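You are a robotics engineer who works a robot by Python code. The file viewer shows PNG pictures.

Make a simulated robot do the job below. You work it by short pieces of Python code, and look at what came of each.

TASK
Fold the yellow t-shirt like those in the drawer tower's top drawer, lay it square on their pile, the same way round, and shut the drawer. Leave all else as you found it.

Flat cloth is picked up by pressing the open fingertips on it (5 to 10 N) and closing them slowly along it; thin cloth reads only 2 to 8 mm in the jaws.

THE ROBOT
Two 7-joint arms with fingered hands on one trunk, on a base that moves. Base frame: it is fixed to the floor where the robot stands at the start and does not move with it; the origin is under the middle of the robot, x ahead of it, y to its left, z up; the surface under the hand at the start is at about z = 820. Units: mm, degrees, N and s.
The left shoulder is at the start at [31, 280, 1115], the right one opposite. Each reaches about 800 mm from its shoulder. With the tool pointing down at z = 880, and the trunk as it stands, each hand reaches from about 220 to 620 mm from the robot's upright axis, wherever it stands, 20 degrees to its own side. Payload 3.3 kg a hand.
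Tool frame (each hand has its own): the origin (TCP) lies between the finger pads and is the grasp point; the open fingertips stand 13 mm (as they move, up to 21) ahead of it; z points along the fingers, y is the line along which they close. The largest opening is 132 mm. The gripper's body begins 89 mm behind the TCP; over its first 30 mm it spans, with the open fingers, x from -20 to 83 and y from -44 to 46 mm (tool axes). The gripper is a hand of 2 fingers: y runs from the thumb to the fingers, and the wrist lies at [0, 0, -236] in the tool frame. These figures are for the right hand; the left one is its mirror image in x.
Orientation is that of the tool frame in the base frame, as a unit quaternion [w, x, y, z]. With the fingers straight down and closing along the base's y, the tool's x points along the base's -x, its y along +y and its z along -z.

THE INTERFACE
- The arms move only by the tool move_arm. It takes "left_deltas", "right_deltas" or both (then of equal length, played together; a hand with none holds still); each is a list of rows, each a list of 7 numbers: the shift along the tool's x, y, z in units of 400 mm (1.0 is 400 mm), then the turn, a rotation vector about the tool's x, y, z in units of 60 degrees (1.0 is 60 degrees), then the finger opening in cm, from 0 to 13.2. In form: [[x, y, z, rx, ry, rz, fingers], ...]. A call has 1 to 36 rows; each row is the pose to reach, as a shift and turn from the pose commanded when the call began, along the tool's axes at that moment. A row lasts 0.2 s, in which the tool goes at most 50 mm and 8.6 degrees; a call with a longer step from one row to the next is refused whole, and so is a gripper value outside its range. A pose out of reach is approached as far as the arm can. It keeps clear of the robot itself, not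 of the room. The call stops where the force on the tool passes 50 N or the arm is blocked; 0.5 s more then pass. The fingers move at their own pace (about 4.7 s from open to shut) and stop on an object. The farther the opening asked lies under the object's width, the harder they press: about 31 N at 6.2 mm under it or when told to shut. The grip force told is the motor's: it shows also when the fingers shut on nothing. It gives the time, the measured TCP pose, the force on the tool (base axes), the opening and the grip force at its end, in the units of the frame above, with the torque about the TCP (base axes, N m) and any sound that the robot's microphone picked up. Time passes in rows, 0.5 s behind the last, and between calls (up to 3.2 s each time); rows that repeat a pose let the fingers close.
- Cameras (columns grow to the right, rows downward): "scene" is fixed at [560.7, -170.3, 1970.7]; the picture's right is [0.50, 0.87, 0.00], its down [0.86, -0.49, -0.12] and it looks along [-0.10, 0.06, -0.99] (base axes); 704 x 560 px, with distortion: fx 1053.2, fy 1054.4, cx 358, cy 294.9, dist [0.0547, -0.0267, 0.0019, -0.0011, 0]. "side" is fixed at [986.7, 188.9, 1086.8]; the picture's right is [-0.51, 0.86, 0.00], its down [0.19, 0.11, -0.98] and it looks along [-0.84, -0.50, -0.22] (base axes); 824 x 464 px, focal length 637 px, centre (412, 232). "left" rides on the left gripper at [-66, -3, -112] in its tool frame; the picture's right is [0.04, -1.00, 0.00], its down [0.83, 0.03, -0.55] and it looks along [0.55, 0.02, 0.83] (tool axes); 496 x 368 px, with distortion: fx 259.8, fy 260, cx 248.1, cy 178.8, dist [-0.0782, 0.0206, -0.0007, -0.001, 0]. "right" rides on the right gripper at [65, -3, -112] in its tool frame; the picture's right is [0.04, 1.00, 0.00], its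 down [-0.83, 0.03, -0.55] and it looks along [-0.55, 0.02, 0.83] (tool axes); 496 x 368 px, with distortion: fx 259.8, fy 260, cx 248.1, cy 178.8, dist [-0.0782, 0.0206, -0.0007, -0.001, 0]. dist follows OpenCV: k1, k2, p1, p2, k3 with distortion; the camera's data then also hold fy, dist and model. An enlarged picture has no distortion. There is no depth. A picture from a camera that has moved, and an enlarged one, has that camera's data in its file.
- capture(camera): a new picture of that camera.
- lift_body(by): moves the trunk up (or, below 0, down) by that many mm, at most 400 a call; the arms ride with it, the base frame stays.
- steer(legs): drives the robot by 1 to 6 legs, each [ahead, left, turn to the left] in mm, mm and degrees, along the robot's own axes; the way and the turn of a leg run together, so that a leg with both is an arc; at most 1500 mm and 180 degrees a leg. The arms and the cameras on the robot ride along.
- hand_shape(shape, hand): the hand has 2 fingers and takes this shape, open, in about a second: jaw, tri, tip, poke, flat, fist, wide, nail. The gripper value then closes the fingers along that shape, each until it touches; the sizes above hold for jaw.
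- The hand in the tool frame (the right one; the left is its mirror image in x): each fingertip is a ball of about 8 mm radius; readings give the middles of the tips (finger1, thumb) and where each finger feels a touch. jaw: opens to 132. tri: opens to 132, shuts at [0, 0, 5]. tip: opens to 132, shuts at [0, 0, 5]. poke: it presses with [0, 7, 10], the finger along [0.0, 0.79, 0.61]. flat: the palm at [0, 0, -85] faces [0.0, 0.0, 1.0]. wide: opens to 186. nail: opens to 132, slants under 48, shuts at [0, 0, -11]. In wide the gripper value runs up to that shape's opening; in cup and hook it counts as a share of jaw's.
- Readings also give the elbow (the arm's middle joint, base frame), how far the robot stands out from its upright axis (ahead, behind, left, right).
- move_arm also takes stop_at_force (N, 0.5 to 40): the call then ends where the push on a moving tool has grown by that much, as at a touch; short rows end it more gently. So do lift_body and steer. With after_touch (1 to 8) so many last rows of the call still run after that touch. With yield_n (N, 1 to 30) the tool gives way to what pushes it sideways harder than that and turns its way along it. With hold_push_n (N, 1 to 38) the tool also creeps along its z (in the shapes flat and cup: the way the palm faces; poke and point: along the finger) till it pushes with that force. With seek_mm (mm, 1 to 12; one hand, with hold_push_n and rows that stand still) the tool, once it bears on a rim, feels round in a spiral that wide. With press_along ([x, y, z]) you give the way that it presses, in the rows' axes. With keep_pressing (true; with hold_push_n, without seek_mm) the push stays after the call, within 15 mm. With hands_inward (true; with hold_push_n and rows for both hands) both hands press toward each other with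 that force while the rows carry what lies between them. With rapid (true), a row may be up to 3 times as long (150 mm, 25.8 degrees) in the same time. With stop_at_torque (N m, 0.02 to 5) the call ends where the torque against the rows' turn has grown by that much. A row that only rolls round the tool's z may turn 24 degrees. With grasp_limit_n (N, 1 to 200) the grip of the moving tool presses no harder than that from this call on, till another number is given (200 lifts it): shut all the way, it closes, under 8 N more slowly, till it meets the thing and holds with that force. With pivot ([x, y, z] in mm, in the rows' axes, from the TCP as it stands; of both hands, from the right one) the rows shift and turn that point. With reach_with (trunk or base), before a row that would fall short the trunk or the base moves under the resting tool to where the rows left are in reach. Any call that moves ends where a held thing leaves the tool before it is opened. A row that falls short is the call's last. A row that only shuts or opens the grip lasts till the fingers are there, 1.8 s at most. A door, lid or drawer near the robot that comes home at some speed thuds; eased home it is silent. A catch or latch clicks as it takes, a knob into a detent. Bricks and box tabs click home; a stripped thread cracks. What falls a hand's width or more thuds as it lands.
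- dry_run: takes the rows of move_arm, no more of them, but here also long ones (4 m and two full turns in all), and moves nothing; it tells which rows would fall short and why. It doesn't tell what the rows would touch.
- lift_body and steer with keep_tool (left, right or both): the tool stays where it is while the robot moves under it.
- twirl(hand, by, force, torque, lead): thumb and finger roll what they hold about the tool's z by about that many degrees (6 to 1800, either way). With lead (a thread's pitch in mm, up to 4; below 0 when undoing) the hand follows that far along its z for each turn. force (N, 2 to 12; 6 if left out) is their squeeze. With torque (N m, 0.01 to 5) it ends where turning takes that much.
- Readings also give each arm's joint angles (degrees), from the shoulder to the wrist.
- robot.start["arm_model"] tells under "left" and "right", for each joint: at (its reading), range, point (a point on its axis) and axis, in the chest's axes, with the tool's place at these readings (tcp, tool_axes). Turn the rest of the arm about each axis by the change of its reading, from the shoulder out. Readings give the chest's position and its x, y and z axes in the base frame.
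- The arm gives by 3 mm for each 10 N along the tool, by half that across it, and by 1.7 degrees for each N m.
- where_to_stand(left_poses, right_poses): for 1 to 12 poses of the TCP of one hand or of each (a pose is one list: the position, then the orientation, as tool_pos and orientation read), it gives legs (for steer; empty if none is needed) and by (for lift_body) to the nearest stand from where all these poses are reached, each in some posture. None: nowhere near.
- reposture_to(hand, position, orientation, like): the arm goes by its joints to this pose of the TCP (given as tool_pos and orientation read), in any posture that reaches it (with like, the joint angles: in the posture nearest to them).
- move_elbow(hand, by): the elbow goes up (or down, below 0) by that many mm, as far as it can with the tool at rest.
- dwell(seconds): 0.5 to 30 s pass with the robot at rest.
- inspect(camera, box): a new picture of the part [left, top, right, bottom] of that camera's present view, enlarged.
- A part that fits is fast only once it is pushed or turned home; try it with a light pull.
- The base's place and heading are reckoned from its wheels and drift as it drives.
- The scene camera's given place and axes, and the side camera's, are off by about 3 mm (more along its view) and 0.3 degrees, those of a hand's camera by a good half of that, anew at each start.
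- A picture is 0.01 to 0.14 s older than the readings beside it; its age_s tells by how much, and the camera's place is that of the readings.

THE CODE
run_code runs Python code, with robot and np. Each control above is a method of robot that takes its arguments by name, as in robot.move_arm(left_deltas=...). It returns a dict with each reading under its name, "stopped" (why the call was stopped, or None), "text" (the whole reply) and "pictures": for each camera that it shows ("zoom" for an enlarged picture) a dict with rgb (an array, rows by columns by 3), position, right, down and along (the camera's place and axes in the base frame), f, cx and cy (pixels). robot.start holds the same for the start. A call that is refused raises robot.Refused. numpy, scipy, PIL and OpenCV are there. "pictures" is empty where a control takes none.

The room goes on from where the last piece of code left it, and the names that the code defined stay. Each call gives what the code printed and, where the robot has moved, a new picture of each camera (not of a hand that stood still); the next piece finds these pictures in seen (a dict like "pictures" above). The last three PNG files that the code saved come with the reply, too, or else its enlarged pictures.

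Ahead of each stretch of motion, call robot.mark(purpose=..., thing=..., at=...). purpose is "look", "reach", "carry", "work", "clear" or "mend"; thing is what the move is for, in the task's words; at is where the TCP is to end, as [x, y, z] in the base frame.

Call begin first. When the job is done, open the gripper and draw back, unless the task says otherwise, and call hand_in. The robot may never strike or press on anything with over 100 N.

Request:
begin()

```text
The code runs in /workdir/runs/start0.
time_s: 0.0
left_tool_pos: [347.0, 0.7, 1035.3]
left_orientation: [-0.001, -0.001, 1.0, 0.001]
left_ft_force: [0.0, 0.0, 0.0]
left_moment: [0.0, 0.0, 0.0]
left_opening: 131.9
left_grip_force: 0.1
left_shape: jaw
left_fingertips: [[0.0, 74.1, 4.7], [0.5, -74.7, 5.1]]
left_joint angles: [143.8, -13.3, -109.5, 75.0, -72.3, 55.6, -91.5]
left_elbow: [214.0, 187.0, 1324.0]
right_tool_pos: [332.4, -241.0, 1067.7]
right_orientation: [0.0, 0.002, 1.0, 0.0]
right_ft_force: [0.0, 0.0, 0.0]
right_moment: [0.0, 0.0, 0.0]
right_opening: 131.9
right_grip_force: 0.0
right_shape: jaw
right_fingertips: [[-0.1, 74.4, 5.2], [0.6, -74.5, 4.9]]
right_joint angles: [158.7, 25.6, -123.7, 108.3, -73.8, 54.0, 72.7]
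right_elbow: [158.0, -385.0, 1357.0]
trunk travel left (down, up): [-397.0, 364.0]
robot x, y, heading: [-4.1, -0.1, -0.1]
stands out: [440.0, 280.0, 340.0, 460.0]
chest position: [14.8, -1.5, 1115.4]
chest axes: [[0.9984, 0.0001, -0.0564], [0.0, 1.0, 0.0013], [0.0564, -0.0013, 0.9984]]
at 0 s; pictures: scene, right, left, side
```

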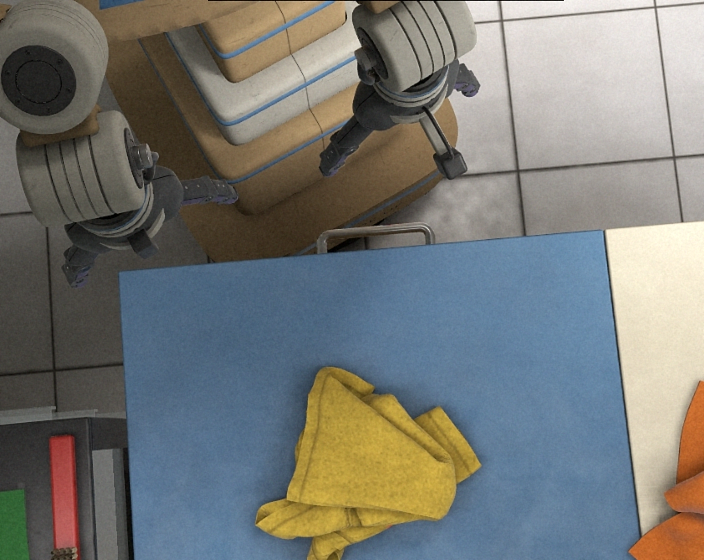

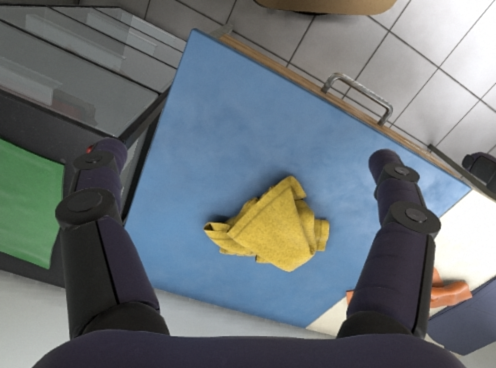

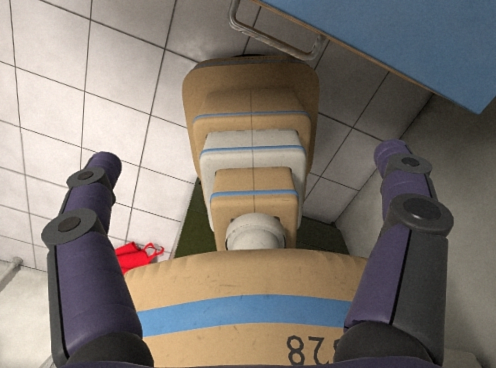

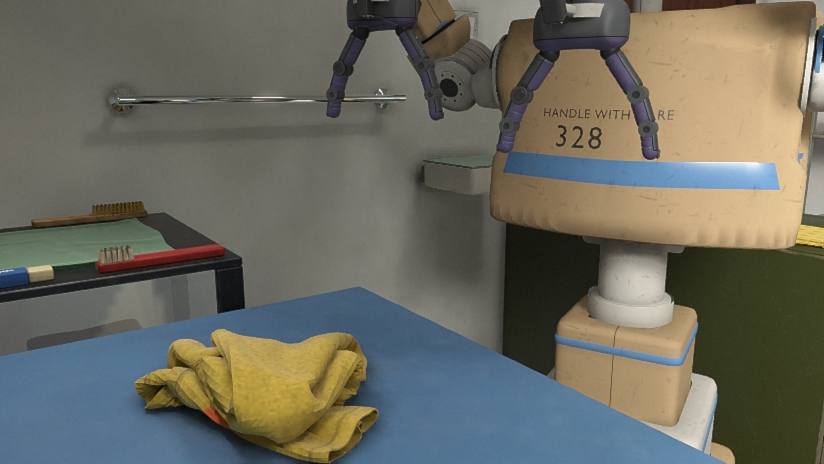

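```python
import numpy as np, cv2
from PIL import Image
s=robot.start
print(s.keys())
for k,v in s['pictures'].items():
    print(k,{kk:(vv if kk!='rgb' else vv.shape) for kk,vv in v.items()})
print(s['arm_model'])
print([m for m in dir(robot) if not m.startswith('_')])
r=robot.inspect(camera='right',box=[0,0,248,184])
r=robot.inspect(camera='side',box=[0,150,300,380])
r=robot.inspect(camera='scene',box=[220,340,520,560])
```

```text
dict_keys(['stopped', 'text', 'time_s', 'left_tool_pos', 'left_orientation', 'left_ft_force', 'left_moment', 'left_opening', 'left_grip_force', 'left_shape', 'left_fingertips', 'left_joint angles', 'left_elbow', 'right_tool_pos', 'right_orientation', 'right_ft_force', 'right_moment', 'right_opening', 'right_grip_force', 'right_shape', 'right_fingertips', 'right_joint angles', 'right_elbow', 'trunk travel left (down, up)', 'robot x, y, heading', 'stands out', 'chest position', 'chest axes', 'pictures', 'arm_model'])
scene {'position': array([ 560.7, -170.3, 1970.7]), 'right': array([0.4979, 0.8672, 0.    ]), 'down': array([ 0.8613, -0.4945, -0.1164]), 'along': array([-0.1009,  0.0579, -0.9932]), 'f': 1053.2, 'cx': 358.0, 'cy': 294.9, 'fy': 1054.4, 'dist': array([ 0.0547, -0.0267,  0.0019, -0.0011,  0.    ]), 'model': 'radial', 'age_s': 0.021, 'rgb': (560, 704, 3)}
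right {'position': array([ 267.4, -242.5, 1179.9]), 'right': array([-3.660e-02,  9.994e-01, -6.000e-04]), 'down': array([0.8338, 0.0308, 0.5512]), 'along': array([ 0.5509,  0.0197, -0.8344]), 'f': 259.8, 'cx': 248.1, 'cy': 178.8, 'fy': 260.0, 'dist': array([-0.0782,  0.0206, -0.0007, -0.001 ,  0.    ]), 'model': 'radial', 'age_s': 0.029, 'rgb': (368, 496, 3)}
left {'position': array([ 413.8,   -2.2, 1147.1]), 'right': array([-4.080e-02, -9.992e-01, -6.000e-04]), 'down': array([-0.831 ,  0.0336,  0.5553]), 'along': array([-0.5548,  0.0232, -0.8316]), 'f': 259.8, 'cx': 248.1, 'cy': 178.8, 'fy': 260.0, 'dist': array([-0.0782,  0.0206, -0.0007, -0.001 ,  0.    ]), 'model': 'radial', 'age_s': 0.018, 'rgb': (368, 496, 3)}
side {'position': array([ 986.7,  188.9, 1086.8]), 'right': array([-0.5111,  0.8595,  0.    ]), 'down': array([ 0.1851,  0.1101, -0.9765]), 'along': array([-0.8393, -0.4992, -0.2153]), 'f': 637.4, 'cx': 412.0, 'cy': 232.0, 'age_s': 0.038, 'rgb': (464, 824, 3)}
{'left': {'at': [143.81, -13.3, -109.54, 74.98, -72.3, 55.63, -91.49], 'range': [[-66.0, 170.0], [-23.0, 147.0], [-147.0, 147.0], [2.0, 144.0], [-84.0, 84.0], [-115.0, 115.0], [-172.0, 172.0]], 'point': [[16.3, 215.6, 0.5], [16.3, 281.7, 0.4], [66.3, 261.7, 69.2], [186.9, 189.0, 219.3], [258.2, 2.2, 213.0], [318.9, 3.7, 176.5], [322.1, 3.7, 121.6]], 'axis': [[-0.0001, -1.0, 0.0013], [-0.809, 0.0008, 0.5878], [-0.572, 0.2291, -0.7876], [0.8077, 0.3248, -0.4921], [-0.5154, -0.0165, -0.8568], [-0.0273, 0.9996, -0.0029], [-0.0581, 0.0013, 0.9983]], 'slides': [False, False, False, False, False, False, False], 'tcp': [332.6, 3.4, -59.4], 'tool_axes': [[-0.9983, -0.0013, -0.0581], [-0.0012, 1.0, -0.0014], [0.0581, -0.0013, -0.9983]]}, 'right': {'at': [158.72, 25.63, -123.73, 108.31, -73.76, 54.04, 72.71], 'range':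 [[-66.0, 170.0], [-23.0, 147.0], [-147.0, 147.0], [2.0, 144.0], [-84.0, 84.0], [-115.0, 115.0], [-172.0, 172.0]], 'point': [[16.3, -212.7, 1.1], [16.3, -278.8, 1.2], [44.6, -316.5, 74.7], [129.1, -383.2, 250.1], [245.1, -220.3, 246.9], [302.1, -237.6, 208.7], [305.4, -237.7, 153.8]], 'axis': [[-0.0001, -1.0, 0.0013], [0.933, -0.0005, -0.36], [0.3245, -0.4315, 0.8417], [-0.6895, 0.5013, 0.5228], [0.5115, -0.1741, 0.8415], [0.2995, 0.954, 0.0153], [0.059, -0.0026, -0.9983]], 'slides': [False, False, False, False, False, False, False], 'tcp': [316.1, -238.2, -27.3], 'tool_axes': [[-0.9983, 0.0029, -0.059], [0.0031, 1.0, -0.0024], [0.059, -0.0026, -0.9983]]}}
['Refused', 'start']
at 0 s; pictures: 002_zoom.png, 003_zoom.png, 004_zoom.png
```

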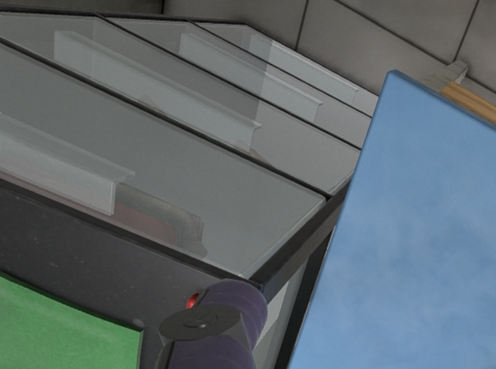

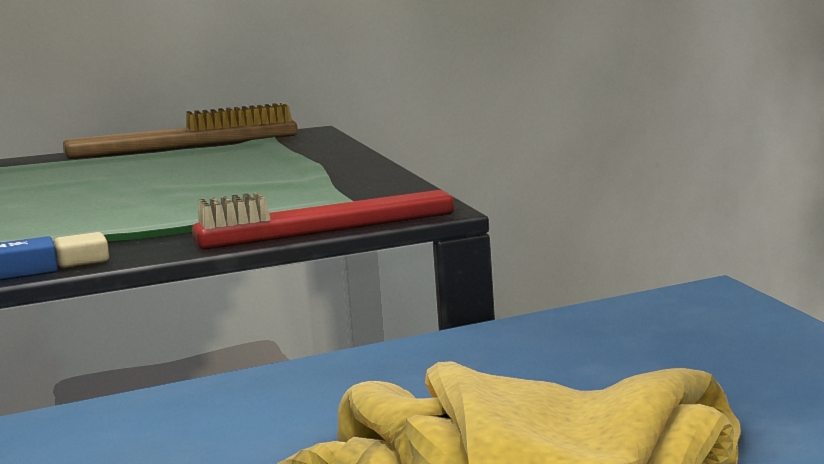

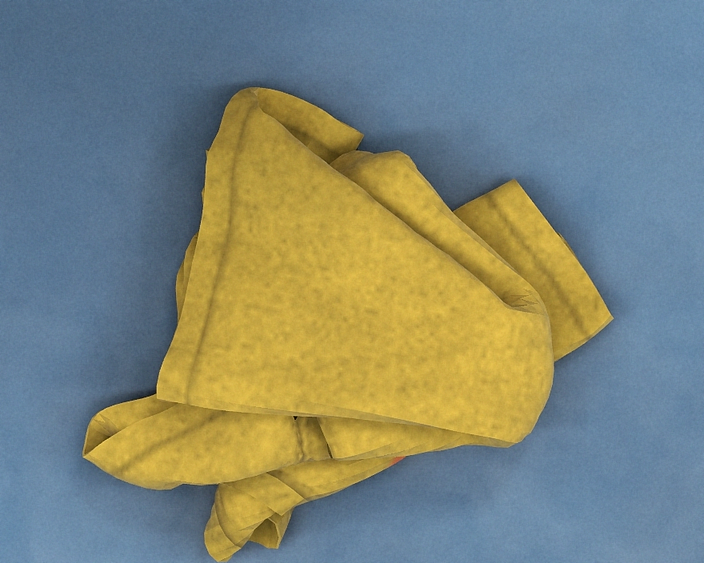

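```python
from scipy.spatial.transform import Rotation as Rot, Slerp
np.set_printoptions(precision=1,suppress=True,linewidth=160)
def K(c): return np.array([[c['f'],0,c['cx']],[0,c.get('fy',c['f']),c['cy']],[0,0,1.]])
def D(c): return np.array(c['dist'],float) if 'dist' in c and c['dist'] is not None else np.zeros(5)
def RC(c):
    R=np.array([c['right'],c['down'],c['along']],float); u,_,vt=np.linalg.svd(R); return u@vt
def ray(c,uv):
    p=cv2.undistortPoints(np.array(uv,float).reshape(-1,1,2),K(c),D(c)).reshape(-1,2)
    d=np.c_[p,np.ones(len(p))]@RC(c); return d/np.linalg.norm(d,axis=1)[:,None]
def back(c,uv,z):
    d=ray(c,uv); o=np.array(c['position']); t=(z-o[2])/d[:,2]; r=o+d*t[:,None]
    return r[0] if np.ndim(uv)==1 else r
def proj(c,P):
    P2=np.array(P,float).reshape(-1,3); X=(P2-np.array(c['position']))@RC(c).T
    uv,_=cv2.projectPoints(X.reshape(-1,1,3),np.zeros(3),np.zeros(3),K(c),D(c)); uv=uv.reshape(-1,2)
    return uv[0] if np.ndim(P)==1 else uv
def tri(*pairs):
    A=np.zeros((3,3));b=np.zeros(3);L=[]
    for c,uv in pairs:
        d=ray(c,uv)[0];o=np.array(c['position']);M=np.eye(3)-np.outer(d,d);A+=M;b+=M@o;L.append((M,o))
    p=np.linalg.solve(A,b); return p,[round(float(np.linalg.norm(M@(p-o))),1) for M,o in L]
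S0=s['pictures']
print('table corner',tri((S0['scene'],(119.5,272)),(S0['side'],(360,287)),(S0['right'],(194,28))))
print('corner2',tri((S0['scene'],(605,230)),(S0['right'],(472,189))), back(S0['scene'],(605,230),820))
print('edge', back(S0['scene'],[(119.5,272),(605,230),(135,559),(641,535)],820))
print('far corners', back(S0['right'],[(120,280),(305,328),(194,28),(472,189)],820))
print('left cam corner', back(S0['left'],[(480,113)],820))
print('tower corner',tri((S0['side'],(242,258)),(S0['scene'],(126,419))))
print('red brush end',tri((S0['side'],(222,249)),(S0['scene'],(62,436))))
for n in ['scene','side','right','left']:
    Image.fromarray(S0[n]['rgb']).save(f'start_{n}.png')
r=robot.inspect(camera='right',box=[0,120,200,320])
r=robot.inspect(camera='scene',box=[0,380,200,560])
r=robot.inspect(camera='side',box=[120,310,400,464])
Image.fromarray(r['pictures']['zoom']['rgb']).save('a.png')
Image.fromarray(robot.inspect(camera='right',box=[0,90,240,320])['pictures']['zoom']['rgb']).save('b.png')
Image.fromarray(robot.inspect(camera='scene',box=[0,380,200,560])['pictures']['zoom']['rgb']).save('c.png')
```

```text
table corner (array([ 288.3, -312.9,  818. ]), [5.7, 1.6, 4.6])
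corner2 (array([515.5, 171.8, 817.2]), [1.9, 1.9]) [517.1 169.7 820. ]
edge [[ 291.2 -317.9  820. ]
 [ 517.1  169.7  820. ]
 [ 570.3 -448.7  820. ]
 [ 816.6   30.4  820. ]]
far corners [[ 798.  -521.2  820. ]
 [1000.5  -55.8  820. ]
 [ 286.6 -308.2  820. ]
 [ 512.4  170.3  820. ]]
left cam corner [[ 290.1 -313.5  820. ]]
tower corner (array([ 443.7, -375.3,  887.7]), [0.7, 0.7])
red brush end (array([ 423.7, -436.7,  887. ]), [3.0, 3.0])
at 0 s; pictures: a.png, b.png, c.png
```

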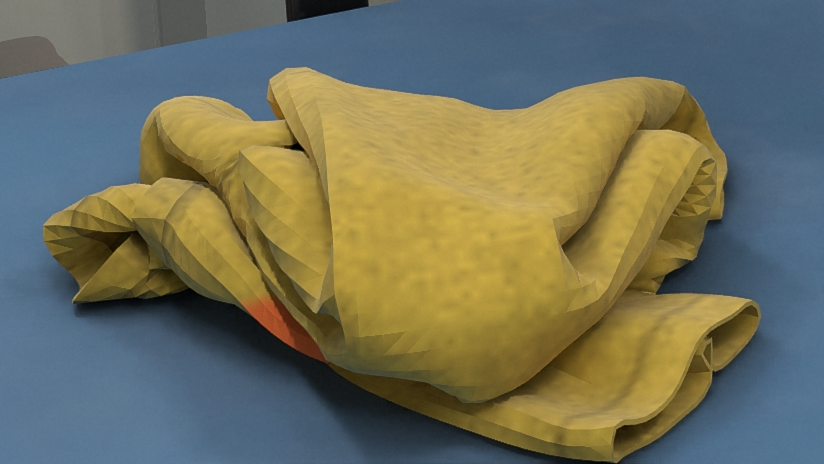

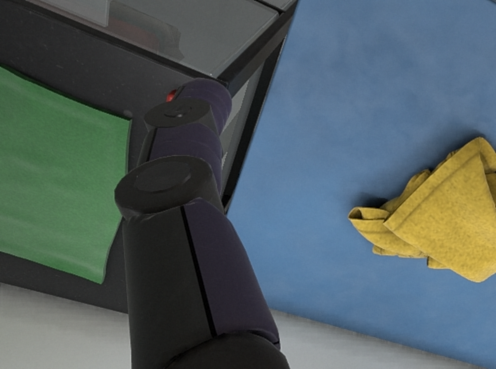

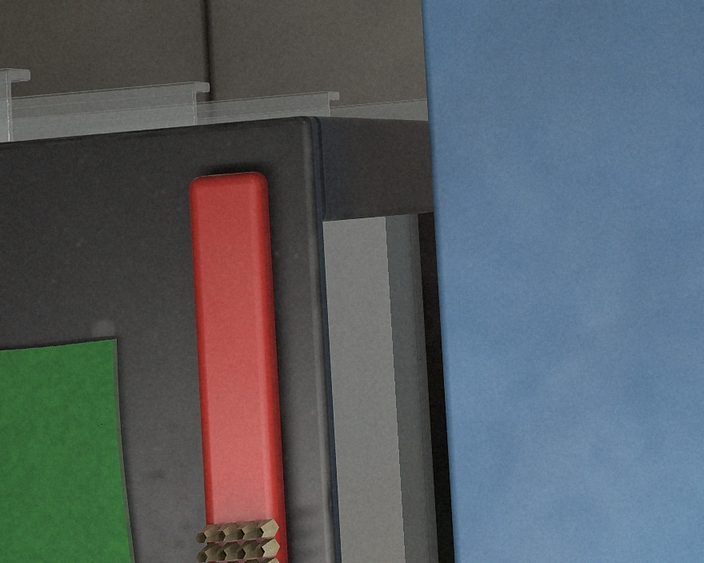

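```python
ang=np.radians(-24.85)
U=np.array([np.cos(ang),np.sin(ang),0]);V=np.array([-np.sin(ang),np.cos(ang),0]);Z=np.array([0,0,1.])
TM=np.array([U,V,Z])
def toT(P): return np.array(P,float)@TM.T
def toB(P): return np.array(P,float)@TM
def zoom(cam,box,name=None,gain=1.0):
    r=robot.inspect(camera=cam,box=box); c=r['pictures']['zoom']
    if name: Image.fromarray(np.clip(c['rgb'].astype(float)*gain,0,255).astype(np.uint8)).save(name)
    return c
z1=zoom('right',[0,20,130,130],'a.png',1.7)
z2=zoom('scene',[0,370,130,470],'b.png',1.7)
z3=zoom('side',[0,180,260,370],'c.png',1.5)
for c in (z1,z2,z3): print({kk:(vv if kk!='rgb' else vv.shape) for kk,vv in c.items()})
```

```text
{'position': array([ 267.4, -242.5, 1179.9]), 'right': array([-0.,  1., -0.]), 'down': array([0.8, 0. , 0.6]), 'along': array([ 0.6,  0. , -0.8]), 'f': 796.2, 'cx': 839.0, 'cy': 520.6, 'age_s': 0.029, 'rgb': (369, 496, 3)}
{'position': array([ 560.7, -170.3, 1970.7]), 'right': array([0.5, 0.9, 0. ]), 'down': array([ 0.9, -0.5, -0.1]), 'along': array([-0.1,  0.1, -1. ]), 'f': 5767.0, 'cx': 1945.7, 'cy': -398.1, 'age_s': 0.021, 'rgb': (563, 704, 3)}
{'position': array([ 986.7,  188.9, 1086.8]), 'right': array([-0.5,  0.9,  0. ]), 'down': array([ 0.2,  0.1, -1. ]), 'along': array([-0.8, -0.5, -0.2]), 'f': 1556.6, 'cx': 1006.1, 'cy': 127.0, 'age_s': 0.038, 'rgb': (464, 824, 3)}
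at 0 s; pictures: a.png, b.png, c.png
```

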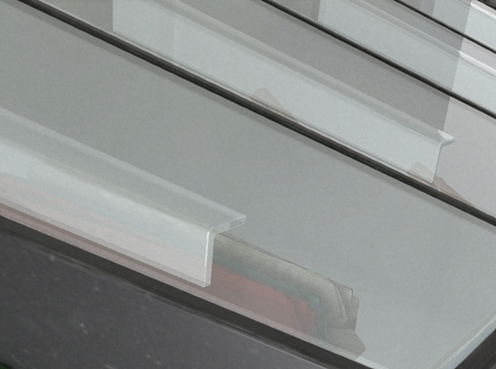

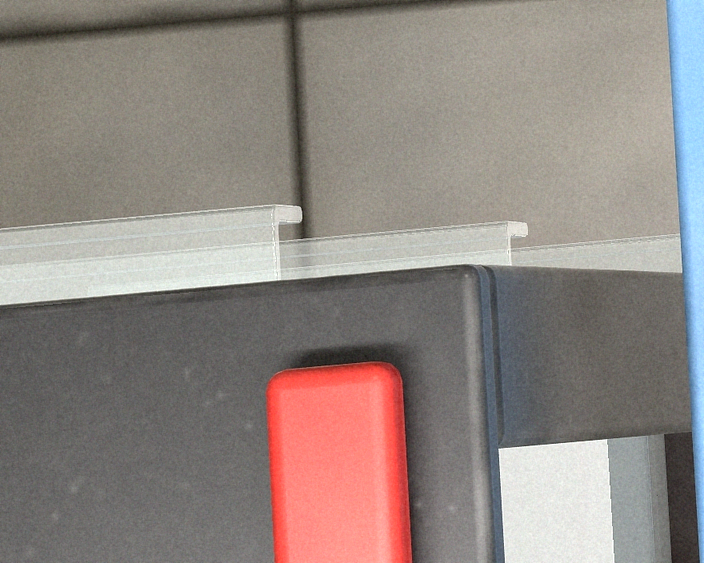

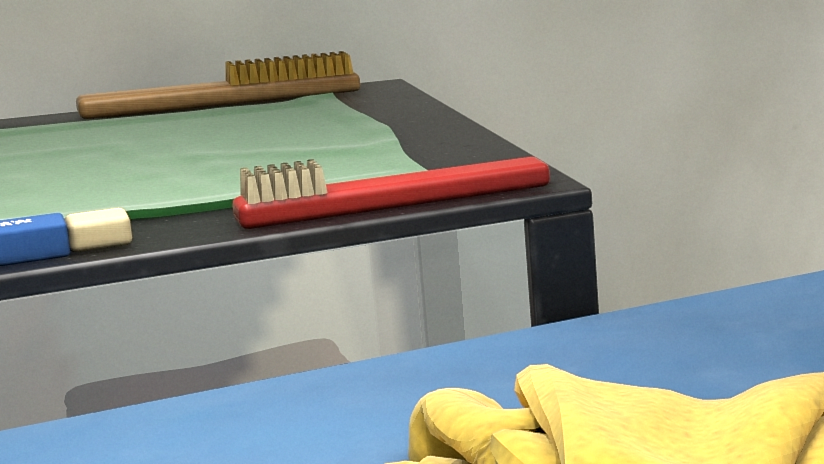

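```python
def show(n,*pairs):
    p,e=tri(*pairs); print(n,'base',p,'T',toT(p),e); return p
tc=show('tower corner',(z2,(476,265)),(z3,(590,187)))
h1=show('handle outer top',(z2,(276,205)),(z1,(210,230)))
h2=show('lip bottom',(z2,(301,206)),(z1,(246,216)))
h3=show('2nd handle',(z2,(510,222)),(z1,(441,144)))
print('root', toT(back(z1,(208,286),h1[2])))
print('far front corner', toT(back(z3,(402,79),tc[2])))
print('front edge',toT(back(z2,[(0,306),(470,265)],tc[2])), toT(back(z1,[(0,215),(340,369)],tc[2])))
print('handle edge',toT(back(z2,[(0,229),(276,205)],h1[2])), toT(back(z1,[(0,132),(210,230)],h1[2])))
print('left edge', toT(back(S0['scene'],[(92,418),(96,559)],tc[2])))
print('table', toT(back(S0['scene'],[(119.5,272),(605,230),(135,559),(641,535)],818)))
print('table handle', toT(back(S0['scene'],[(320,232),(432,226)],760)))
print('shirt', toT(back(S0['scene'],[(330,367),(480,465),(257,521),(288,497),(440,518)],830)))
print('orange', toT(back(S0['scene'],[(700,380),(665,495),(630,550)],825)))
print('right far', toT(back(S0['right'],[(120,280),(305,328),(347,296),(472,295)],818)))
```

```text
tower corner base [ 419.1 -406.6  879.8] T [ 551.2 -192.8  879.8] [2.9, 2.9]
handle outer top base [ 369.2 -457.7  865.8] T [ 527.3 -260.1  865.8] [26.9, 26.9]
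lip bottom base [ 368.9 -459.4  841.7] T [ 527.8 -261.9  841.7] [26.4, 26.4]
2nd handle base [ 369.  -470.6  630. ] T [ 532.6 -272.   630. ] [23.7, 23.7]
root [ 543.7 -287.   865.8]
far front corner [ 552.9 -565.5  879.8]
front edge [[ 553.7 -283.3  879.8]
 [ 553.8 -195.   879.8]] [[ 540.8 -347.5  879.8]
 [ 547.2 -229.6  879.8]]
handle edge [[ 538.8 -287.3  865.8]
 [ 538.9 -234.7  865.8]] [[ 517.2 -356.8  865.8]
 [ 520.  -287.6  865.8]]
left edge [[ 555.3 -190.   879.8]
 [ 695.8 -193.4  879.8]]
table [[ 397.5 -166.5  818. ]
 [ 397.6  371.8  818. ]
 [ 706.3 -167.9  818. ]
 [ 728.5  371.2  818. ]]
table handle [[361.7  55.8 760. ]
 [366.1 186.5 760. ]]
shirt [[522.7  55.8 830. ]
 [640.5 206.6 830. ]
 [677.8 -34.8 830. ]
 [655.9  -0.2 830. ]
 [691.8 158.7 830. ]]
orange [[570.7 452.6 825. ]
 [688.4 400.  825. ]
 [742.  356.  825. ]]
right far [[ 946.5 -137.8  818. ]
 [ 934.6  372.5  818. ]
 [ 756.4  376.2  818. ]
 [ 616.5  684.3  818. ]]
at 0 s; pictures: none, as the robot has not moved
```

```python
h3=show('2nd handle',(z2,(276,205)),(z1,(441,144)))
h4=show('2nd lip',(z2,(301,206)),(z1,(454,139)))
def backplane(c,uv,n,d0):
    d=ray(c,uv); o=np.array(c['position']); t=(d0-o@n)/(d@n); r=o+d*t[:,None]
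    return r[0] if np.ndim(uv)==1 else r
uo=toT(h3)[0]; vo=toT(h3)[1]
print('by u',toT(backplane(z1,[(210,230),(246,216),(0,132),(441,144),(454,139)],U,uo)))
print('by v',toT(backplane(z1,[(210,230),(246,216),(208,286),(214,233),(441,144),(454,139),(434,181)],V,vo)))
print('face',toT(backplane(z1,[(208,286),(434,181),(0,215),(340,369),(0,0),(496,222)],U,553)))
z4=zoom('right',[0,60,70,125],'a.png',1.7)
z5=zoom('right',[0,0,220,160],'b.png',1.7)
z6=zoom('left',[300,0,496,200],'c.png',1.5)
```

```text
2nd handle base [ 354.7 -495.8  624.6] T [ 530.2 -300.8  624.6] [2.7, 2.7]
2nd lip base [ 354.7 -495.8  604.1] T [ 530.2 -300.8  604.1] [2.7, 2.7]
by u [[ 530.2 -298.1  847.5]
 [ 530.2 -298.4  823.7]
 [ 530.2 -375.6  842.1]
 [ 530.2 -297.8  625. ]
 [ 530.2 -297.9  604.3]]
by v [[ 532.9 -300.8  842.7]
 [ 532.6 -300.8  819.1]
 [ 559.1 -300.8  841.4]
 [ 534.9 -300.8  840. ]
 [ 533.1 -300.8  616.3]
 [ 533.1 -300.8  595.6]
 [ 558.5 -300.8  614.8]]
face [[ 553.  -295.3  851.1]
 [ 553.  -295.8  629.5]
 [ 553.  -362.3  861.2]
 [ 553.  -233.1  871.2]
 [ 553.  -512.3  664.4]
 [ 553.  -249.   648. ]]
at 0 s; pictures: a.png, b.png, c.png
```

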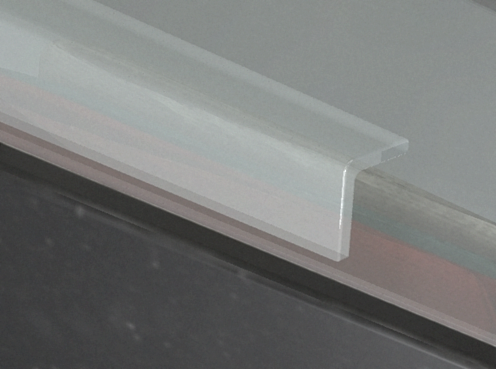

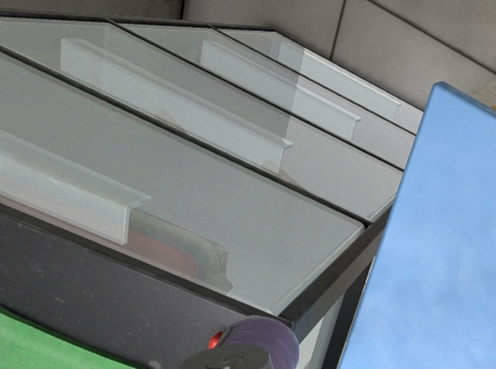

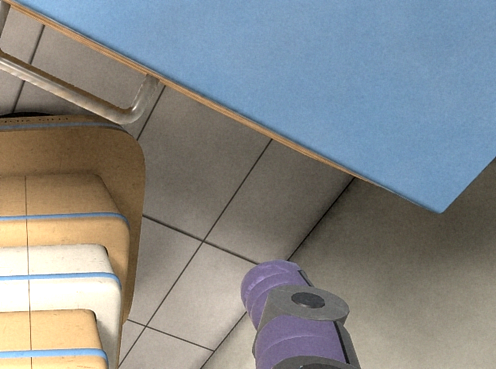

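```python
print('wall line',toT(back(S0['left'],[(337,226),(428,97),(380,160)],0)))
print('zoom wall',toT(back(z6,[(200,365),(288,260),(352,180)],0)))
print('green cab',toT(back(S0['left'],[(170,255),(200,180),(310,222),(345,250)],0)))
print('red',toT(back(S0['left'],[(140,255)],0)))
for zz in (200,250,300): print('base',zz,back(S0['left'],[(195,64),(305,62),(183,85),(319,85),(250,54)],zz))
print('base tri',tri((S0['left'],(250,58)),(S0['scene'],(355,235))))
print('handle ends',toT(backplane(z5,[(61,38),(287,143),(202,41),(355,117)],U,531)))
print('tower right', toT(backplane(z5,[(105,18),(212,27),(275,31)],U,553)))
print('tower back', toT(back(S0['right'],[(0,270),(60,288)],880)))
print('tbl handle', toT(tri((S0['scene'],(320,233)),(S0['right'],(336,74)))[0]),toT(tri((S0['scene'],(431,227)),(S0['right'],(390,106)))[0]))
AM=s['arm_model']
def fk(side,q):
    m=AM[side]; R=np.eye(3); t=np.zeros(3); pts=[]
    for i in range(7):
        p=np.array(m['point'][i]); a=np.array(m['axis'][i]); a=a/np.linalg.norm(a)
        pts.append(R@p+t)
        Ri=Rot.from_rotvec(a*np.radians(q[i]-m['at'][i])).as_matrix()
        t=R@(p-Ri@p)+t; R=R@Ri
    return R@np.array(m['tcp'])+t, R@np.array(m['tool_axes']).T, np.array(pts)
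for sd in ('left','right'):
    p,R,pts=fk(sd,AM[sd]['at']); print(p,R,pts, np.linalg.norm(np.diff(pts,axis=0),axis=1))
print(s['text'])
```

```text
wall line [[-443.8 -757.2    0. ]
 [ 394.3 -705.8    0. ]
 [  37.4 -705.9    0. ]]
zoom wall [[-235.2 -714.     0. ]
 [ 172.8 -721.7    0. ]
 [ 410.2 -719.1    0. ]]
green cab [[-1100.4   127.9     0. ]
 [ -437.    113.5     0. ]
 [ -477.3  -584.7     0. ]
 [ -609.7  -932.7     0. ]]
red [[-1184.1   317.1     0. ]]
base 200 [[ 261.9  186.7  200. ]
 [ 253.6 -190.1  200. ]
 [ 193.5  240.   200. ]
 [ 174.4 -245.9  200. ]
 [ 285.3   -3.   200. ]]
base 250 [[ 270.   176.7  250. ]
 [ 262.1 -180.2  250. ]
 [ 205.1  227.2  250. ]
 [ 187.  -233.   250. ]
 [ 292.1   -2.9  250. ]]
base 300 [[ 278.   166.8  300. ]
 [ 270.5 -170.3  300. ]
 [ 216.8  214.4  300. ]
 [ 199.7 -220.1  300. ]
 [ 298.9   -2.9  300. ]]
base tri (array([248. ,  -2.2, -17.9]), [7.7, 7.7])
handle ends [[ 531.  -487.   621.1]
 [ 531.  -302.4  606.5]
 [ 531.  -485.4  402.5]
 [ 531.  -304.4  387.4]]
tower right [[ 553.  -576.3  423.8]
 [ 553.  -569.2  207.5]
 [ 553.  -567.4   -3.5]]
tower back [[ 933.2 -354.   880. ]
 [ 935.4 -239.8  880. ]]
tbl handle [358.2  56.3 744.2] [357.3 189.7 718. ]
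[332.6   3.4 -59.4] [[-1.  -0.   0.1]
 [-0.   1.  -0. ]
 [-0.1 -0.  -1. ]] [[ 16.3 215.6   0.5]
 [ 16.3 281.7   0.4]
 [ 66.3 261.7  69.2]
 [186.9 189.  219.3]
 [258.2   2.2 213. ]
 [318.9   3.7 176.5]
 [322.1   3.7 121.6]] [ 66.1  87.4 205.8 200.   70.8  55. ]
[ 316.1 -238.2  -27.3] [[-1.   0.   0.1]
 [ 0.   1.  -0. ]
 [-0.1 -0.  -1. ]] [[  16.3 -212.7    1.1]
 [  16.3 -278.8    1.2]
 [  44.6 -316.5   74.7]
 [ 129.1 -383.2  250.1]
 [ 245.1 -220.3  246.9]
 [ 302.1 -237.6  208.7]
 [ 305.4 -237.7  153.8]] [ 66.1  87.3 205.8 200.   70.8  55. ]
time_s: 0.0
left_tool_pos: [347.0, 0.7, 1035.3]
left_orientation: [-0.001, -0.001, 1.0, 0.001]
left_ft_force: [0.0, 0.0, 0.0]
left_moment: [0.0, 0.0, 0.0]
left_opening: 131.9
left_grip_force: 0.1
left_shape: jaw
left_fingertips: [[0.0, 74.1, 4.7], [0.5, -74.7, 5.1]]
left_joint angles: [143.8, -13.3, -109.5, 75.0, -72.3, 55.6, -91.5]
left_elbow: [214.0, 187.0, 1324.0]
right_tool_pos: [332.4, -241.0, 1067.7]
right_orientation: [0.0, 0.002, 1.0, 0.0]
right_ft_force: [0.0, 0.0, 0.0]
right_moment: [0.0, 0.0, 0.0]
right_opening: 131.9
right_grip_force: 0.0
right_shape: jaw
right_fingertips: [[-0.1, 74.4, 5.2], [0.6, -74.5, 4.9]]
right_joint angles: [158.7, 25.6, -123.7, 108.3, -73.8, 54.0, 72.7]
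right_elbow: [158.0, -385.0, 1357.0]
trunk travel left (down, up): [-397.0, 364.0]
robot x, y, heading: [-4.1, -0.1, -0.1]
stands out: [440.0, 280.0, 340.0, 460.0]
chest position: [14.8, -1.5, 1115.4]
chest axes: [[0.9984, 0.0001, -0.0564], [0.0, 1.0, 0.0013], [0.0564, -0.0013, 0.9984]]
at 0 s; pictures: none, as the robot has not moved
```

```python
for vv in (-280,-320,-450): print(vv,toT(backplane(z3,[(66,392),(330,340),(345,360)],V,vv)))
for uu in (600,640): print(uu,toT(backplane(z1,[(355,290),(355,360),(215,262),(310,300),(310,340)],U,uu)))
from scipy.optimize import least_squares
def q2R(q): return Rot.from_quat([q[1],q[2],q[3],q[0]]).as_matrix()
def R2q(R):
    x,y,z,w=Rot.from_matrix(R).as_quat(); return [float(w),float(x),float(y),float(z)]
CH_P=np.array(s['chest position'])-np.array([-4.1,-0.1,0]); CH_R=np.array(s['chest axes']).T
def ik(side,p,R,q0,dz=0,w=0.02):
    # p,R in the robot's own frame
    pc=CH_R.T@(np.array(p)-CH_P-np.array([0,0,dz])); Rc=CH_R.T@R
    rg=np.array(AM[side]['range']); q0=np.clip(np.array(q0,float),rg[:,0]+1e-3,rg[:,1]-1e-3)
    def f(q):
        a,B,_=fk(side,q); return np.r_[a-pc,300*Rot.from_matrix(B@Rc.T).as_rotvec(),w*(q-q0)]
    r=least_squares(f,q0,bounds=(rg[:,0],rg[:,1]))
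    pts=fk(side,r.x)[2]@CH_R.T+CH_P+np.array([0,0,dz])
    return r.x,np.linalg.norm(r.fun[:6]),pts
def frame(zv,yv):
    zv=np.array(zv,float);zv/=np.linalg.norm(zv);yv=np.array(yv,float);yv=yv-zv*(yv@zv);yv/=np.linalg.norm(yv)
    return np.array([np.cross(yv,zv),yv,zv]).T
R0=q2R(s['right_orientation']);p0=np.array(s['right_tool_pos'])
for sg in (1,-1):
    Rg=frame([1,0,0],[0,0,sg]); print('y up' if sg>0 else 'y down', Rg[:,0])
    q=np.array(s['right_joint angles']); sl=Slerp([0,1],Rot.from_matrix([R0,Rg]))
    for t in np.linspace(0,1,11):
        q,e,pts=ik('right',p0+(np.array([470,-388,835])-p0)*t,sl(t).as_matrix(),q)
    print(q,round(e,1),pts[3])
    for u in (540,480,420,360,300,240):
        q,e,pts=ik('right',[u,-388,835],Rg,q); print(u,q,round(e,1),pts[3])
```

```text
-280 [[ 790.5 -280.   790.9]
 [ 666.8 -280.   792.5]
 [ 660.2 -280.   779.6]]
-320 [[ 789.3 -320.   777.2]
 [ 659.9 -320.   778.9]
 [ 653.  -320.   765.4]]
-450 [[ 785.5 -450.   732.8]
 [ 637.5 -450.   734.7]
 [ 629.7 -450.   719.3]]
600 [[ 600.  -293.9  719.8]
 [ 600.  -260.4  788.6]
 [ 600.  -349.2  752.3]
 [ 600.  -302.6  750.2]
 [ 600.  -283.2  787.3]]
640 [[ 640.  -323.   647.7]
 [ 640.  -284.3  727.3]
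 [ 640.  -387.   685.4]
 [ 640.  -333.2  683. ]
 [ 640.  -310.7  725.8]]
y up [0. 1. 0.]
[  44.9   59.9 -116.   105.3   84.   -21.9   50.5] 0.0 [ 138.2 -519.3  981.9]
540 [  51.5   55.6 -111.9   93.1   70.3  -26.1   62.3] 0.0 [ 167.7 -505.5  983.9]
480 [  45.3   59.6 -114.5  103.8   81.6  -22.6   52. ] 0.0 [ 140.8 -518.2  981.9]
420 [ 25.   64.  -99.3 113.5  84.  -12.9  41.9] 0.0 [  88.1 -529.7  971.9]
360 [ -0.3  65.6 -80.8 120.5  84.   -1.9  35.4] 0.0 [  31.2 -533.9  969.6]
300 [-23.8  64.3 -65.9 124.   84.    9.6  32.3] 0.0 [ -21.9 -531.4  976.7]
240 [-43.2  60.6 -55.1 123.9  84.   21.2  32.4] 0.0 [ -71.5 -522.4  990.7]
y down [ 0. -1.  0.]
[  87.6   33.7 -147.   110.5  -80.3 -115.    43.3] 40.3 [ 282.7 -428.8 1067.7]
540 [  83.2   26.9 -147.    95.2  -84.  -115.    52.9] 32.5 [ 293.9 -398.1 1046.3]
480 [  86.8   32.6 -147.   107.8  -82.4 -115.    46.3] 35.9 [ 284.8 -424.  1064.3]
420 [  90.9   39.4 -147.   123.2  -73.4 -115.    31.2] 64.5 [ 269.  -453.1 1082.6]
360 [  94.8   48.  -147.   137.5  -71.5 -115.    21.4] 94.7 [ 242.  -486.4 1097.8]
300 [  76.8   61.8 -121.7  144.   -84.  -115.    13.5] 123.2 [ 183.7 -525.3 1056.6]
240 [  72.3   63.1 -120.8  144.   -84.  -115.    13.5] 163.1 [ 173.6 -528.8 1047.5]
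at 0 s; pictures: none, as the robot has not moved
```

```python
ST={'last':s,'cmd':{}}
def sync(r,sides=('left','right')):
    ST['last']=r
    for sd in sides:
        ST['cmd'][sd]=[np.array(r[sd+'_tool_pos'],float),q2R(r[sd+'_orientation']),ST['cmd'].get(sd,[0,0,132.])[2]]
sync(s)
def brief(r):
    print('t',r['time_s'],'stopped',r['stopped'],'base',r.get('robot x, y, heading'),'chest',r.get('chest position'))
    for sd in ('left','right'):
        if sd+'_tool_pos' in r:
            R=q2R(r[sd+'_orientation'])
            print(' ',sd,'T',toT(r[sd+'_tool_pos']),'z',np.round(toT(R[:,2]),2).tolist(),'y',np.round(toT(R[:,1]),2).tolist(),'F(T)',toT(r[sd+'_ft_force']),'open',r[sd+'_opening'],'grip',r[sd+'_grip_force'],'q',np.round(r[sd+'_joint angles']).astype(int).tolist(),'elb',toT(r[sd+'_elbow']).round())
    known=set(s.keys())
    for k in r:
        if k not in known: print('  ',k,r[k])
def rows_from(side,poses):
    p0,R0,_=ST['cmd'][side]; out=[]
    for p,R,g in poses:
        out.append([*map(float,R0.T@(p-p0)/400),*map(float,np.degrees(Rot.from_matrix(R0.T@R).as_rotvec())/60),float(np.clip(g,0,132))/10])
    return out
def play(left=None,right=None,dry=False,quiet=False,**kw):
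    n=len(left if left is not None else right); r=None
    nch=int(np.ceil(n/36)); cuts=np.linspace(0,n,nch+1).round().astype(int)
    if dry:
        a={}
        idx=np.unique(np.linspace(0,n-1,min(n,36)).round().astype(int))
        if left is not None: a['left_deltas']=rows_from('left',[left[i] for i in idx])
        if right is not None: a['right_deltas']=rows_from('right',[right[i] for i in idx])
        r=robot.dry_run(**a); print(r['text']); return r
    for i0,i1 in zip(cuts[:-1],cuts[1:]):
        a={}
        if left is not None: a['left_deltas']=rows_from('left',left[i0:i1])
        if right is not None: a['right_deltas']=rows_from('right',right[i0:i1])
        r=robot.move_arm(**a,**kw); ST['last']=r
        for sd,P in (('left',left),('right',right)):
            if P is None: continue
            p,R,g=P[i1-1]; ST['cmd'][sd]=[np.array(p),R,g]
            err=np.linalg.norm(np.array(r[sd+'_tool_pos'])-p)
            if r['stopped'] or any(k in kw for k in('hold_push_n','yield_n')) or err>6:
                if err>6: print(sd,'off by',round(err,1))
                sync(r,(sd,))
        if r['stopped']: break
    if not quiet: brief(r)
    return r
def TF(zv,yv): return TM.T@frame(zv,yv)
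from scipy.interpolate import PchipInterpolator
def dense(side,wps,start=None):
    # wps: (pos in table frame, R in base frame or None, opening or None)
    p,R,g=start if start is not None else ST['cmd'][side]; P=[np.array(p)];Rs=[R];G=[g]
    for w in wps:
        P.append(toB(w[0])); Rs.append(Rs[-1] if w[1] is None else w[1]); G.append(G[-1] if w[2] is None else w[2])
    return np.array(P),Rs,G
def plan(left=None,right=None,step=40,rstep=7,ease=True,nmin=1,starts={}):
    Ds={sd:dense(sd,w,starts.get(sd)) for sd,w in (('left',left),('right',right)) if w is not None}
    m=len(next(iter(Ds.values()))[0]); seg=np.zeros(m-1)+1e-3
    for P,Rs,G in Ds.values():
        for i in range(m-1):
            seg[i]=max(seg[i],np.linalg.norm(P[i+1]-P[i])/step,np.degrees(Rot.from_matrix(Rs[i].T@Rs[i+1]).magnitude())/rstep)
    kn=np.r_[0,np.cumsum(seg)]; n=max(nmin,int(np.ceil(kn[-1]))+(1 if ease else 0))
    while True:
        w=np.ones(n)
        if ease and n>=4: w[0]=.55;w[-1]=.35;w[-2]=.75
        ts=np.minimum(np.cumsum(w)/w.sum()*kn[-1],kn[-1]); out={}; ok=True
        for sd,(P,Rs,G) in Ds.items():
            pp=PchipInterpolator(kn,toT(P))(ts); pp=toB(pp); rr=Slerp(kn,Rot.from_matrix(Rs))(ts).as_matrix()
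            gg=[G[min(np.searchsorted(kn,t-1e-9),m-1)] for t in ts]
            out[sd]=list(zip(pp,rr,gg))
            dp=np.linalg.norm(np.diff(np.r_[P[:1],pp],axis=0),axis=1).max()
            ra=[Rs[0]]+list(rr); dr=max(np.degrees(Rot.from_matrix(ra[i].T@ra[i+1]).magnitude()) for i in range(n))
            if dp>min(step*1.22,49 if step<=45 else 148) or dr>min(rstep*1.22,8.5 if rstep<=8 else 25): ok=False
        if ok: return out
        n+=1
def go(left=None,right=None,step=40,rstep=7,ease=True,nmin=1,dry=False,**kw):
    return play(**plan(left,right,step,rstep,ease,nmin),dry=dry,**kw)
def mark(purpose,thing,atT): robot.mark(purpose=purpose,thing=thing,at=[float(x) for x in toB(atT)])
mark('reach',"top drawer's handle",[470,-388,834])
r=robot.steer(legs=[[0,0,-24.75]]); sync(r); brief(r)
RH=TF([1,0,0],[0,0,1])
go(right=[([470,-388,836],RH,52)],dry=True)
```

```text
t 1.6 stopped None base [3.7, -2.7, -25.7] chest [12.5, -7.9, 1115.4]
  left T [ 347.2   -2.5 1035.2] z [-0.0, 0.0, -1.0] y [0.01, 1.0, 0.0] F(T) [-0.1 -0.3  0.1] open 131.9 grip 0.0 q [144, -13, -110, 75, -72, 56, -92] elb [ 216.  185. 1324.]
  right T [ 329.4 -244.4 1067.4] z [-0.0, 0.0, -1.0] y [0.01, 1.0, 0.0] F(T) [-0.4 -0.1  0.3] open 131.9 grip 0.1 q [159, 26, -124, 108, -74, 54, 73] elb [ 154. -387. 1357.]
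every row is in reach
right fingertips at the last pose, as now bent (base frame): [[268.0, -550.0, 912.0], [268.0, -551.0, 764.0]]
at 2 s; pictures: scene, right, left, side
```

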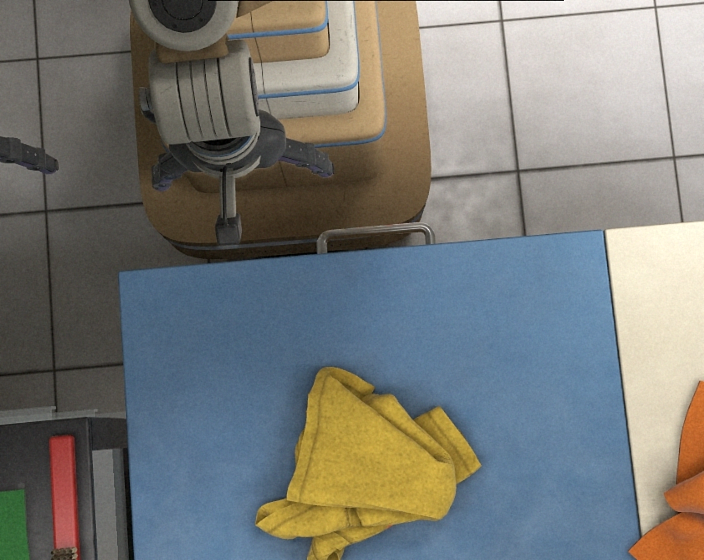

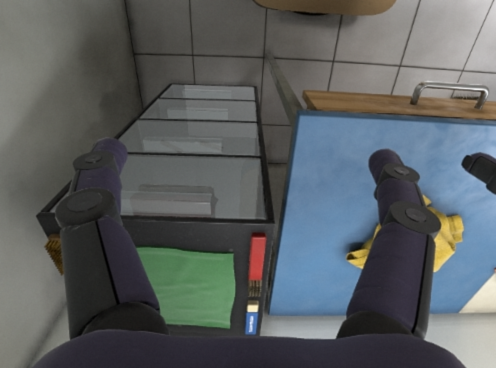

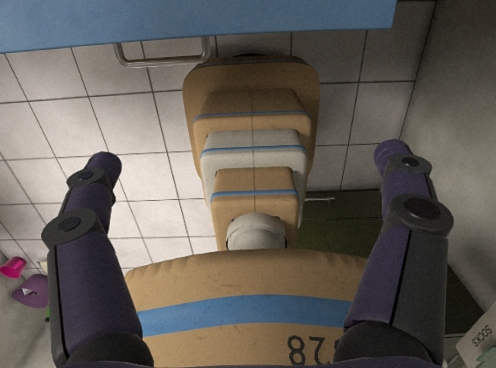

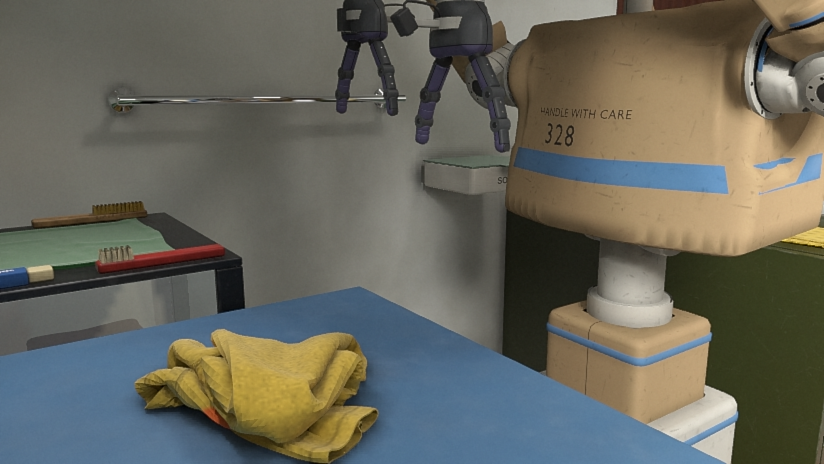

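```python
z7=zoom('right',[110,150,280,260],'a.png',1.6)
z8=zoom('left',[330,150,496,368],'b.png',1.6)
c=seen['right']
print('table corner',toT(back(c,[(300,112),(495,119),(270,315)],818)))
print('tower corners',toT(back(c,[(274,224),(37,214)],880)))
c=seen['left']
print('table corner L',toT(back(c,[(393,28),(0,53)],818)))
print('wall',toT(back(c,[(400,140),(430,20),(305,192),(380,190)],0)))
```

```text
table corner [[ 385.9 -167.2  818. ]
 [ 383.6  136.8  818. ]
 [ 931.5 -169.7  818. ]]
tower corners [[ 545.3 -197.1  880. ]
 [ 537.7 -574.4  880. ]]
table corner L [[ 391.1 -168.7  818. ]
 [ 392.3  296.7  818. ]]
wall [[-159.9 -727.2    0. ]
 [ 359.6 -717.     0. ]
 [-455.4 -273.     0. ]
 [-464.7 -695.6    0. ]]
at 2 s; pictures: a.png, b.png
```

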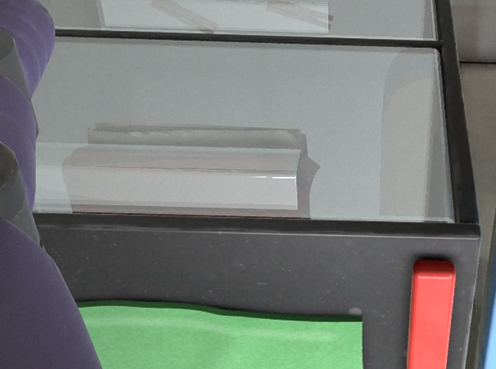

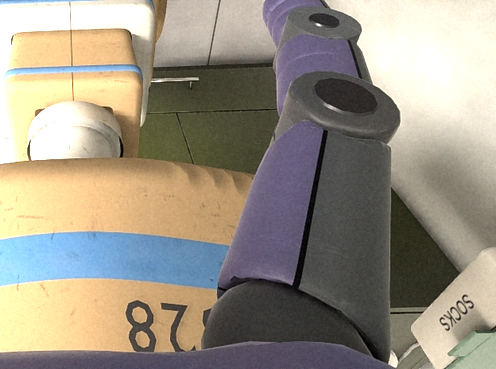

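```python
print('handle',toT(backplane(z7,[(296,175),(299,151),(60,171)],V,-300)))
r=go(right=[([455,-388,836],RH,56)])
z9=zoom('right',[120,60,400,300],'a.png',1.4)
```

```text
handle [[ 532.  -300.   846.4]
 [ 527.3 -300.   829.7]
 [ 341.7 -300.  1083. ]]
t 6.4 stopped None base [3.7, -2.7, -25.7] chest [12.2, -8.3, 1115.0]
  left T [ 347.2   -2.7 1035.2] z [-0.0, 0.0, -1.0] y [0.01, 1.0, 0.0] F(T) [ 0.1  0.2 -0.2] open 131.9 grip 0.1 q [144, -13, -110, 75, -72, 56, -92] elb [ 216.  186. 1324.]
  right T [ 454.2 -386.2  838. ] z [1.0, 0.0, 0.0] y [-0.0, 0.0, 1.0] F(T) [-0.4  0.2  0. ] open 56.0 grip 0.1 q [42, 61, -113, 109, 84, -20, 46] elb [ 120. -523.  980.]
   right joints allow a turn about the tool's z of [120.0, -220.0]
at 6 s; pictures: scene, right, side, a.png
```

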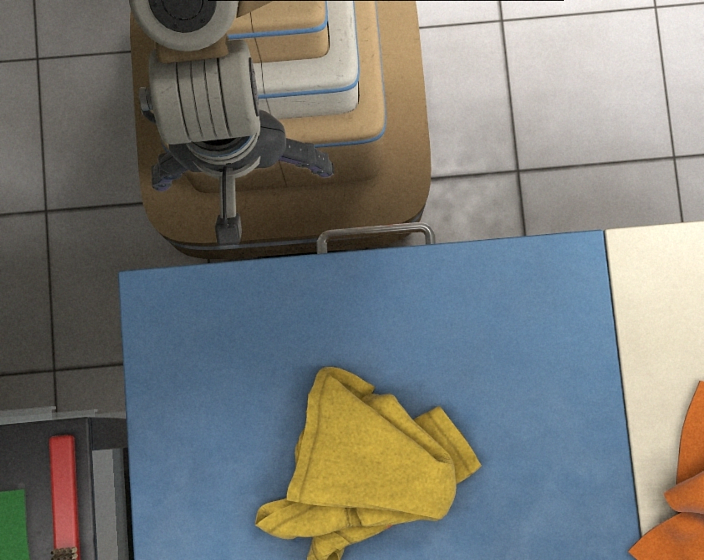

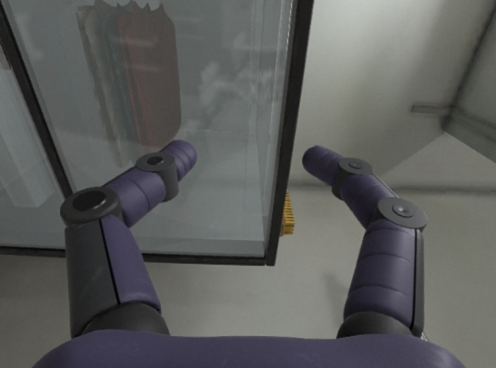

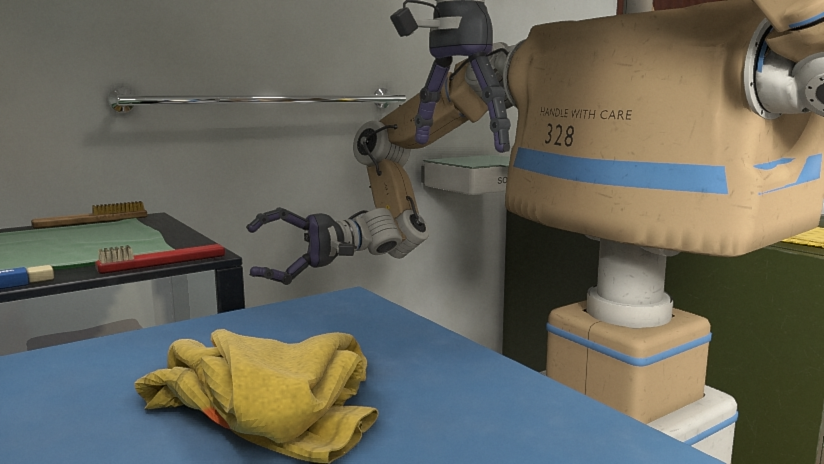

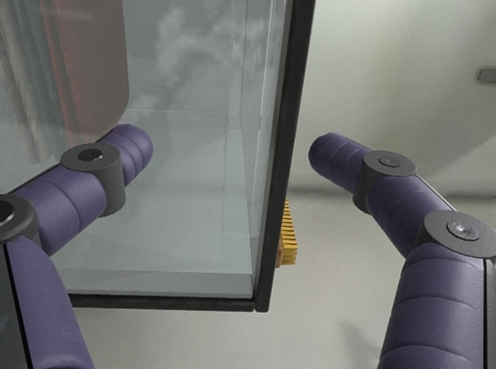

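```python
def draw(c,lines,name,gain=1.0,scale=1,clahe=False):
    im=np.clip(c['rgb'].astype(float)*gain,0,255).astype(np.uint8)
    if clahe:
        l=cv2.cvtColor(im,cv2.COLOR_RGB2LAB); l[...,0]=cv2.createCLAHE(5,(4,4)).apply(l[...,0]); im=cv2.cvtColor(l,cv2.COLOR_LAB2RGB)
    im=cv2.resize(im,None,fx=scale,fy=scale,interpolation=cv2.INTER_CUBIC)
    for L in lines:
        uv=(proj(c,toB(np.array(L,float).reshape(-1,3)))+.5)*scale-.5
        if len(uv)==1: cv2.circle(im,tuple(int(round(x)) for x in uv[0]),3,(255,0,0),1)
        else: cv2.polylines(im,[np.round(uv*16).astype(np.int32)],False,(255,0,0),1,cv2.LINE_AA,4)
    Image.fromarray(im).save(name)
z9=zoom('right',[190,90,330,200])
draw(z9,[],'a.png',scale=2,clahe=True)
z10=zoom('right',[130,0,400,200])
draw(z10,[[[555,-486,845],[530,-486,845],[530,-486,822]]],'b.png',scale=2,clahe=True)
```

```text
at 6 s; pictures: a.png, b.png
```

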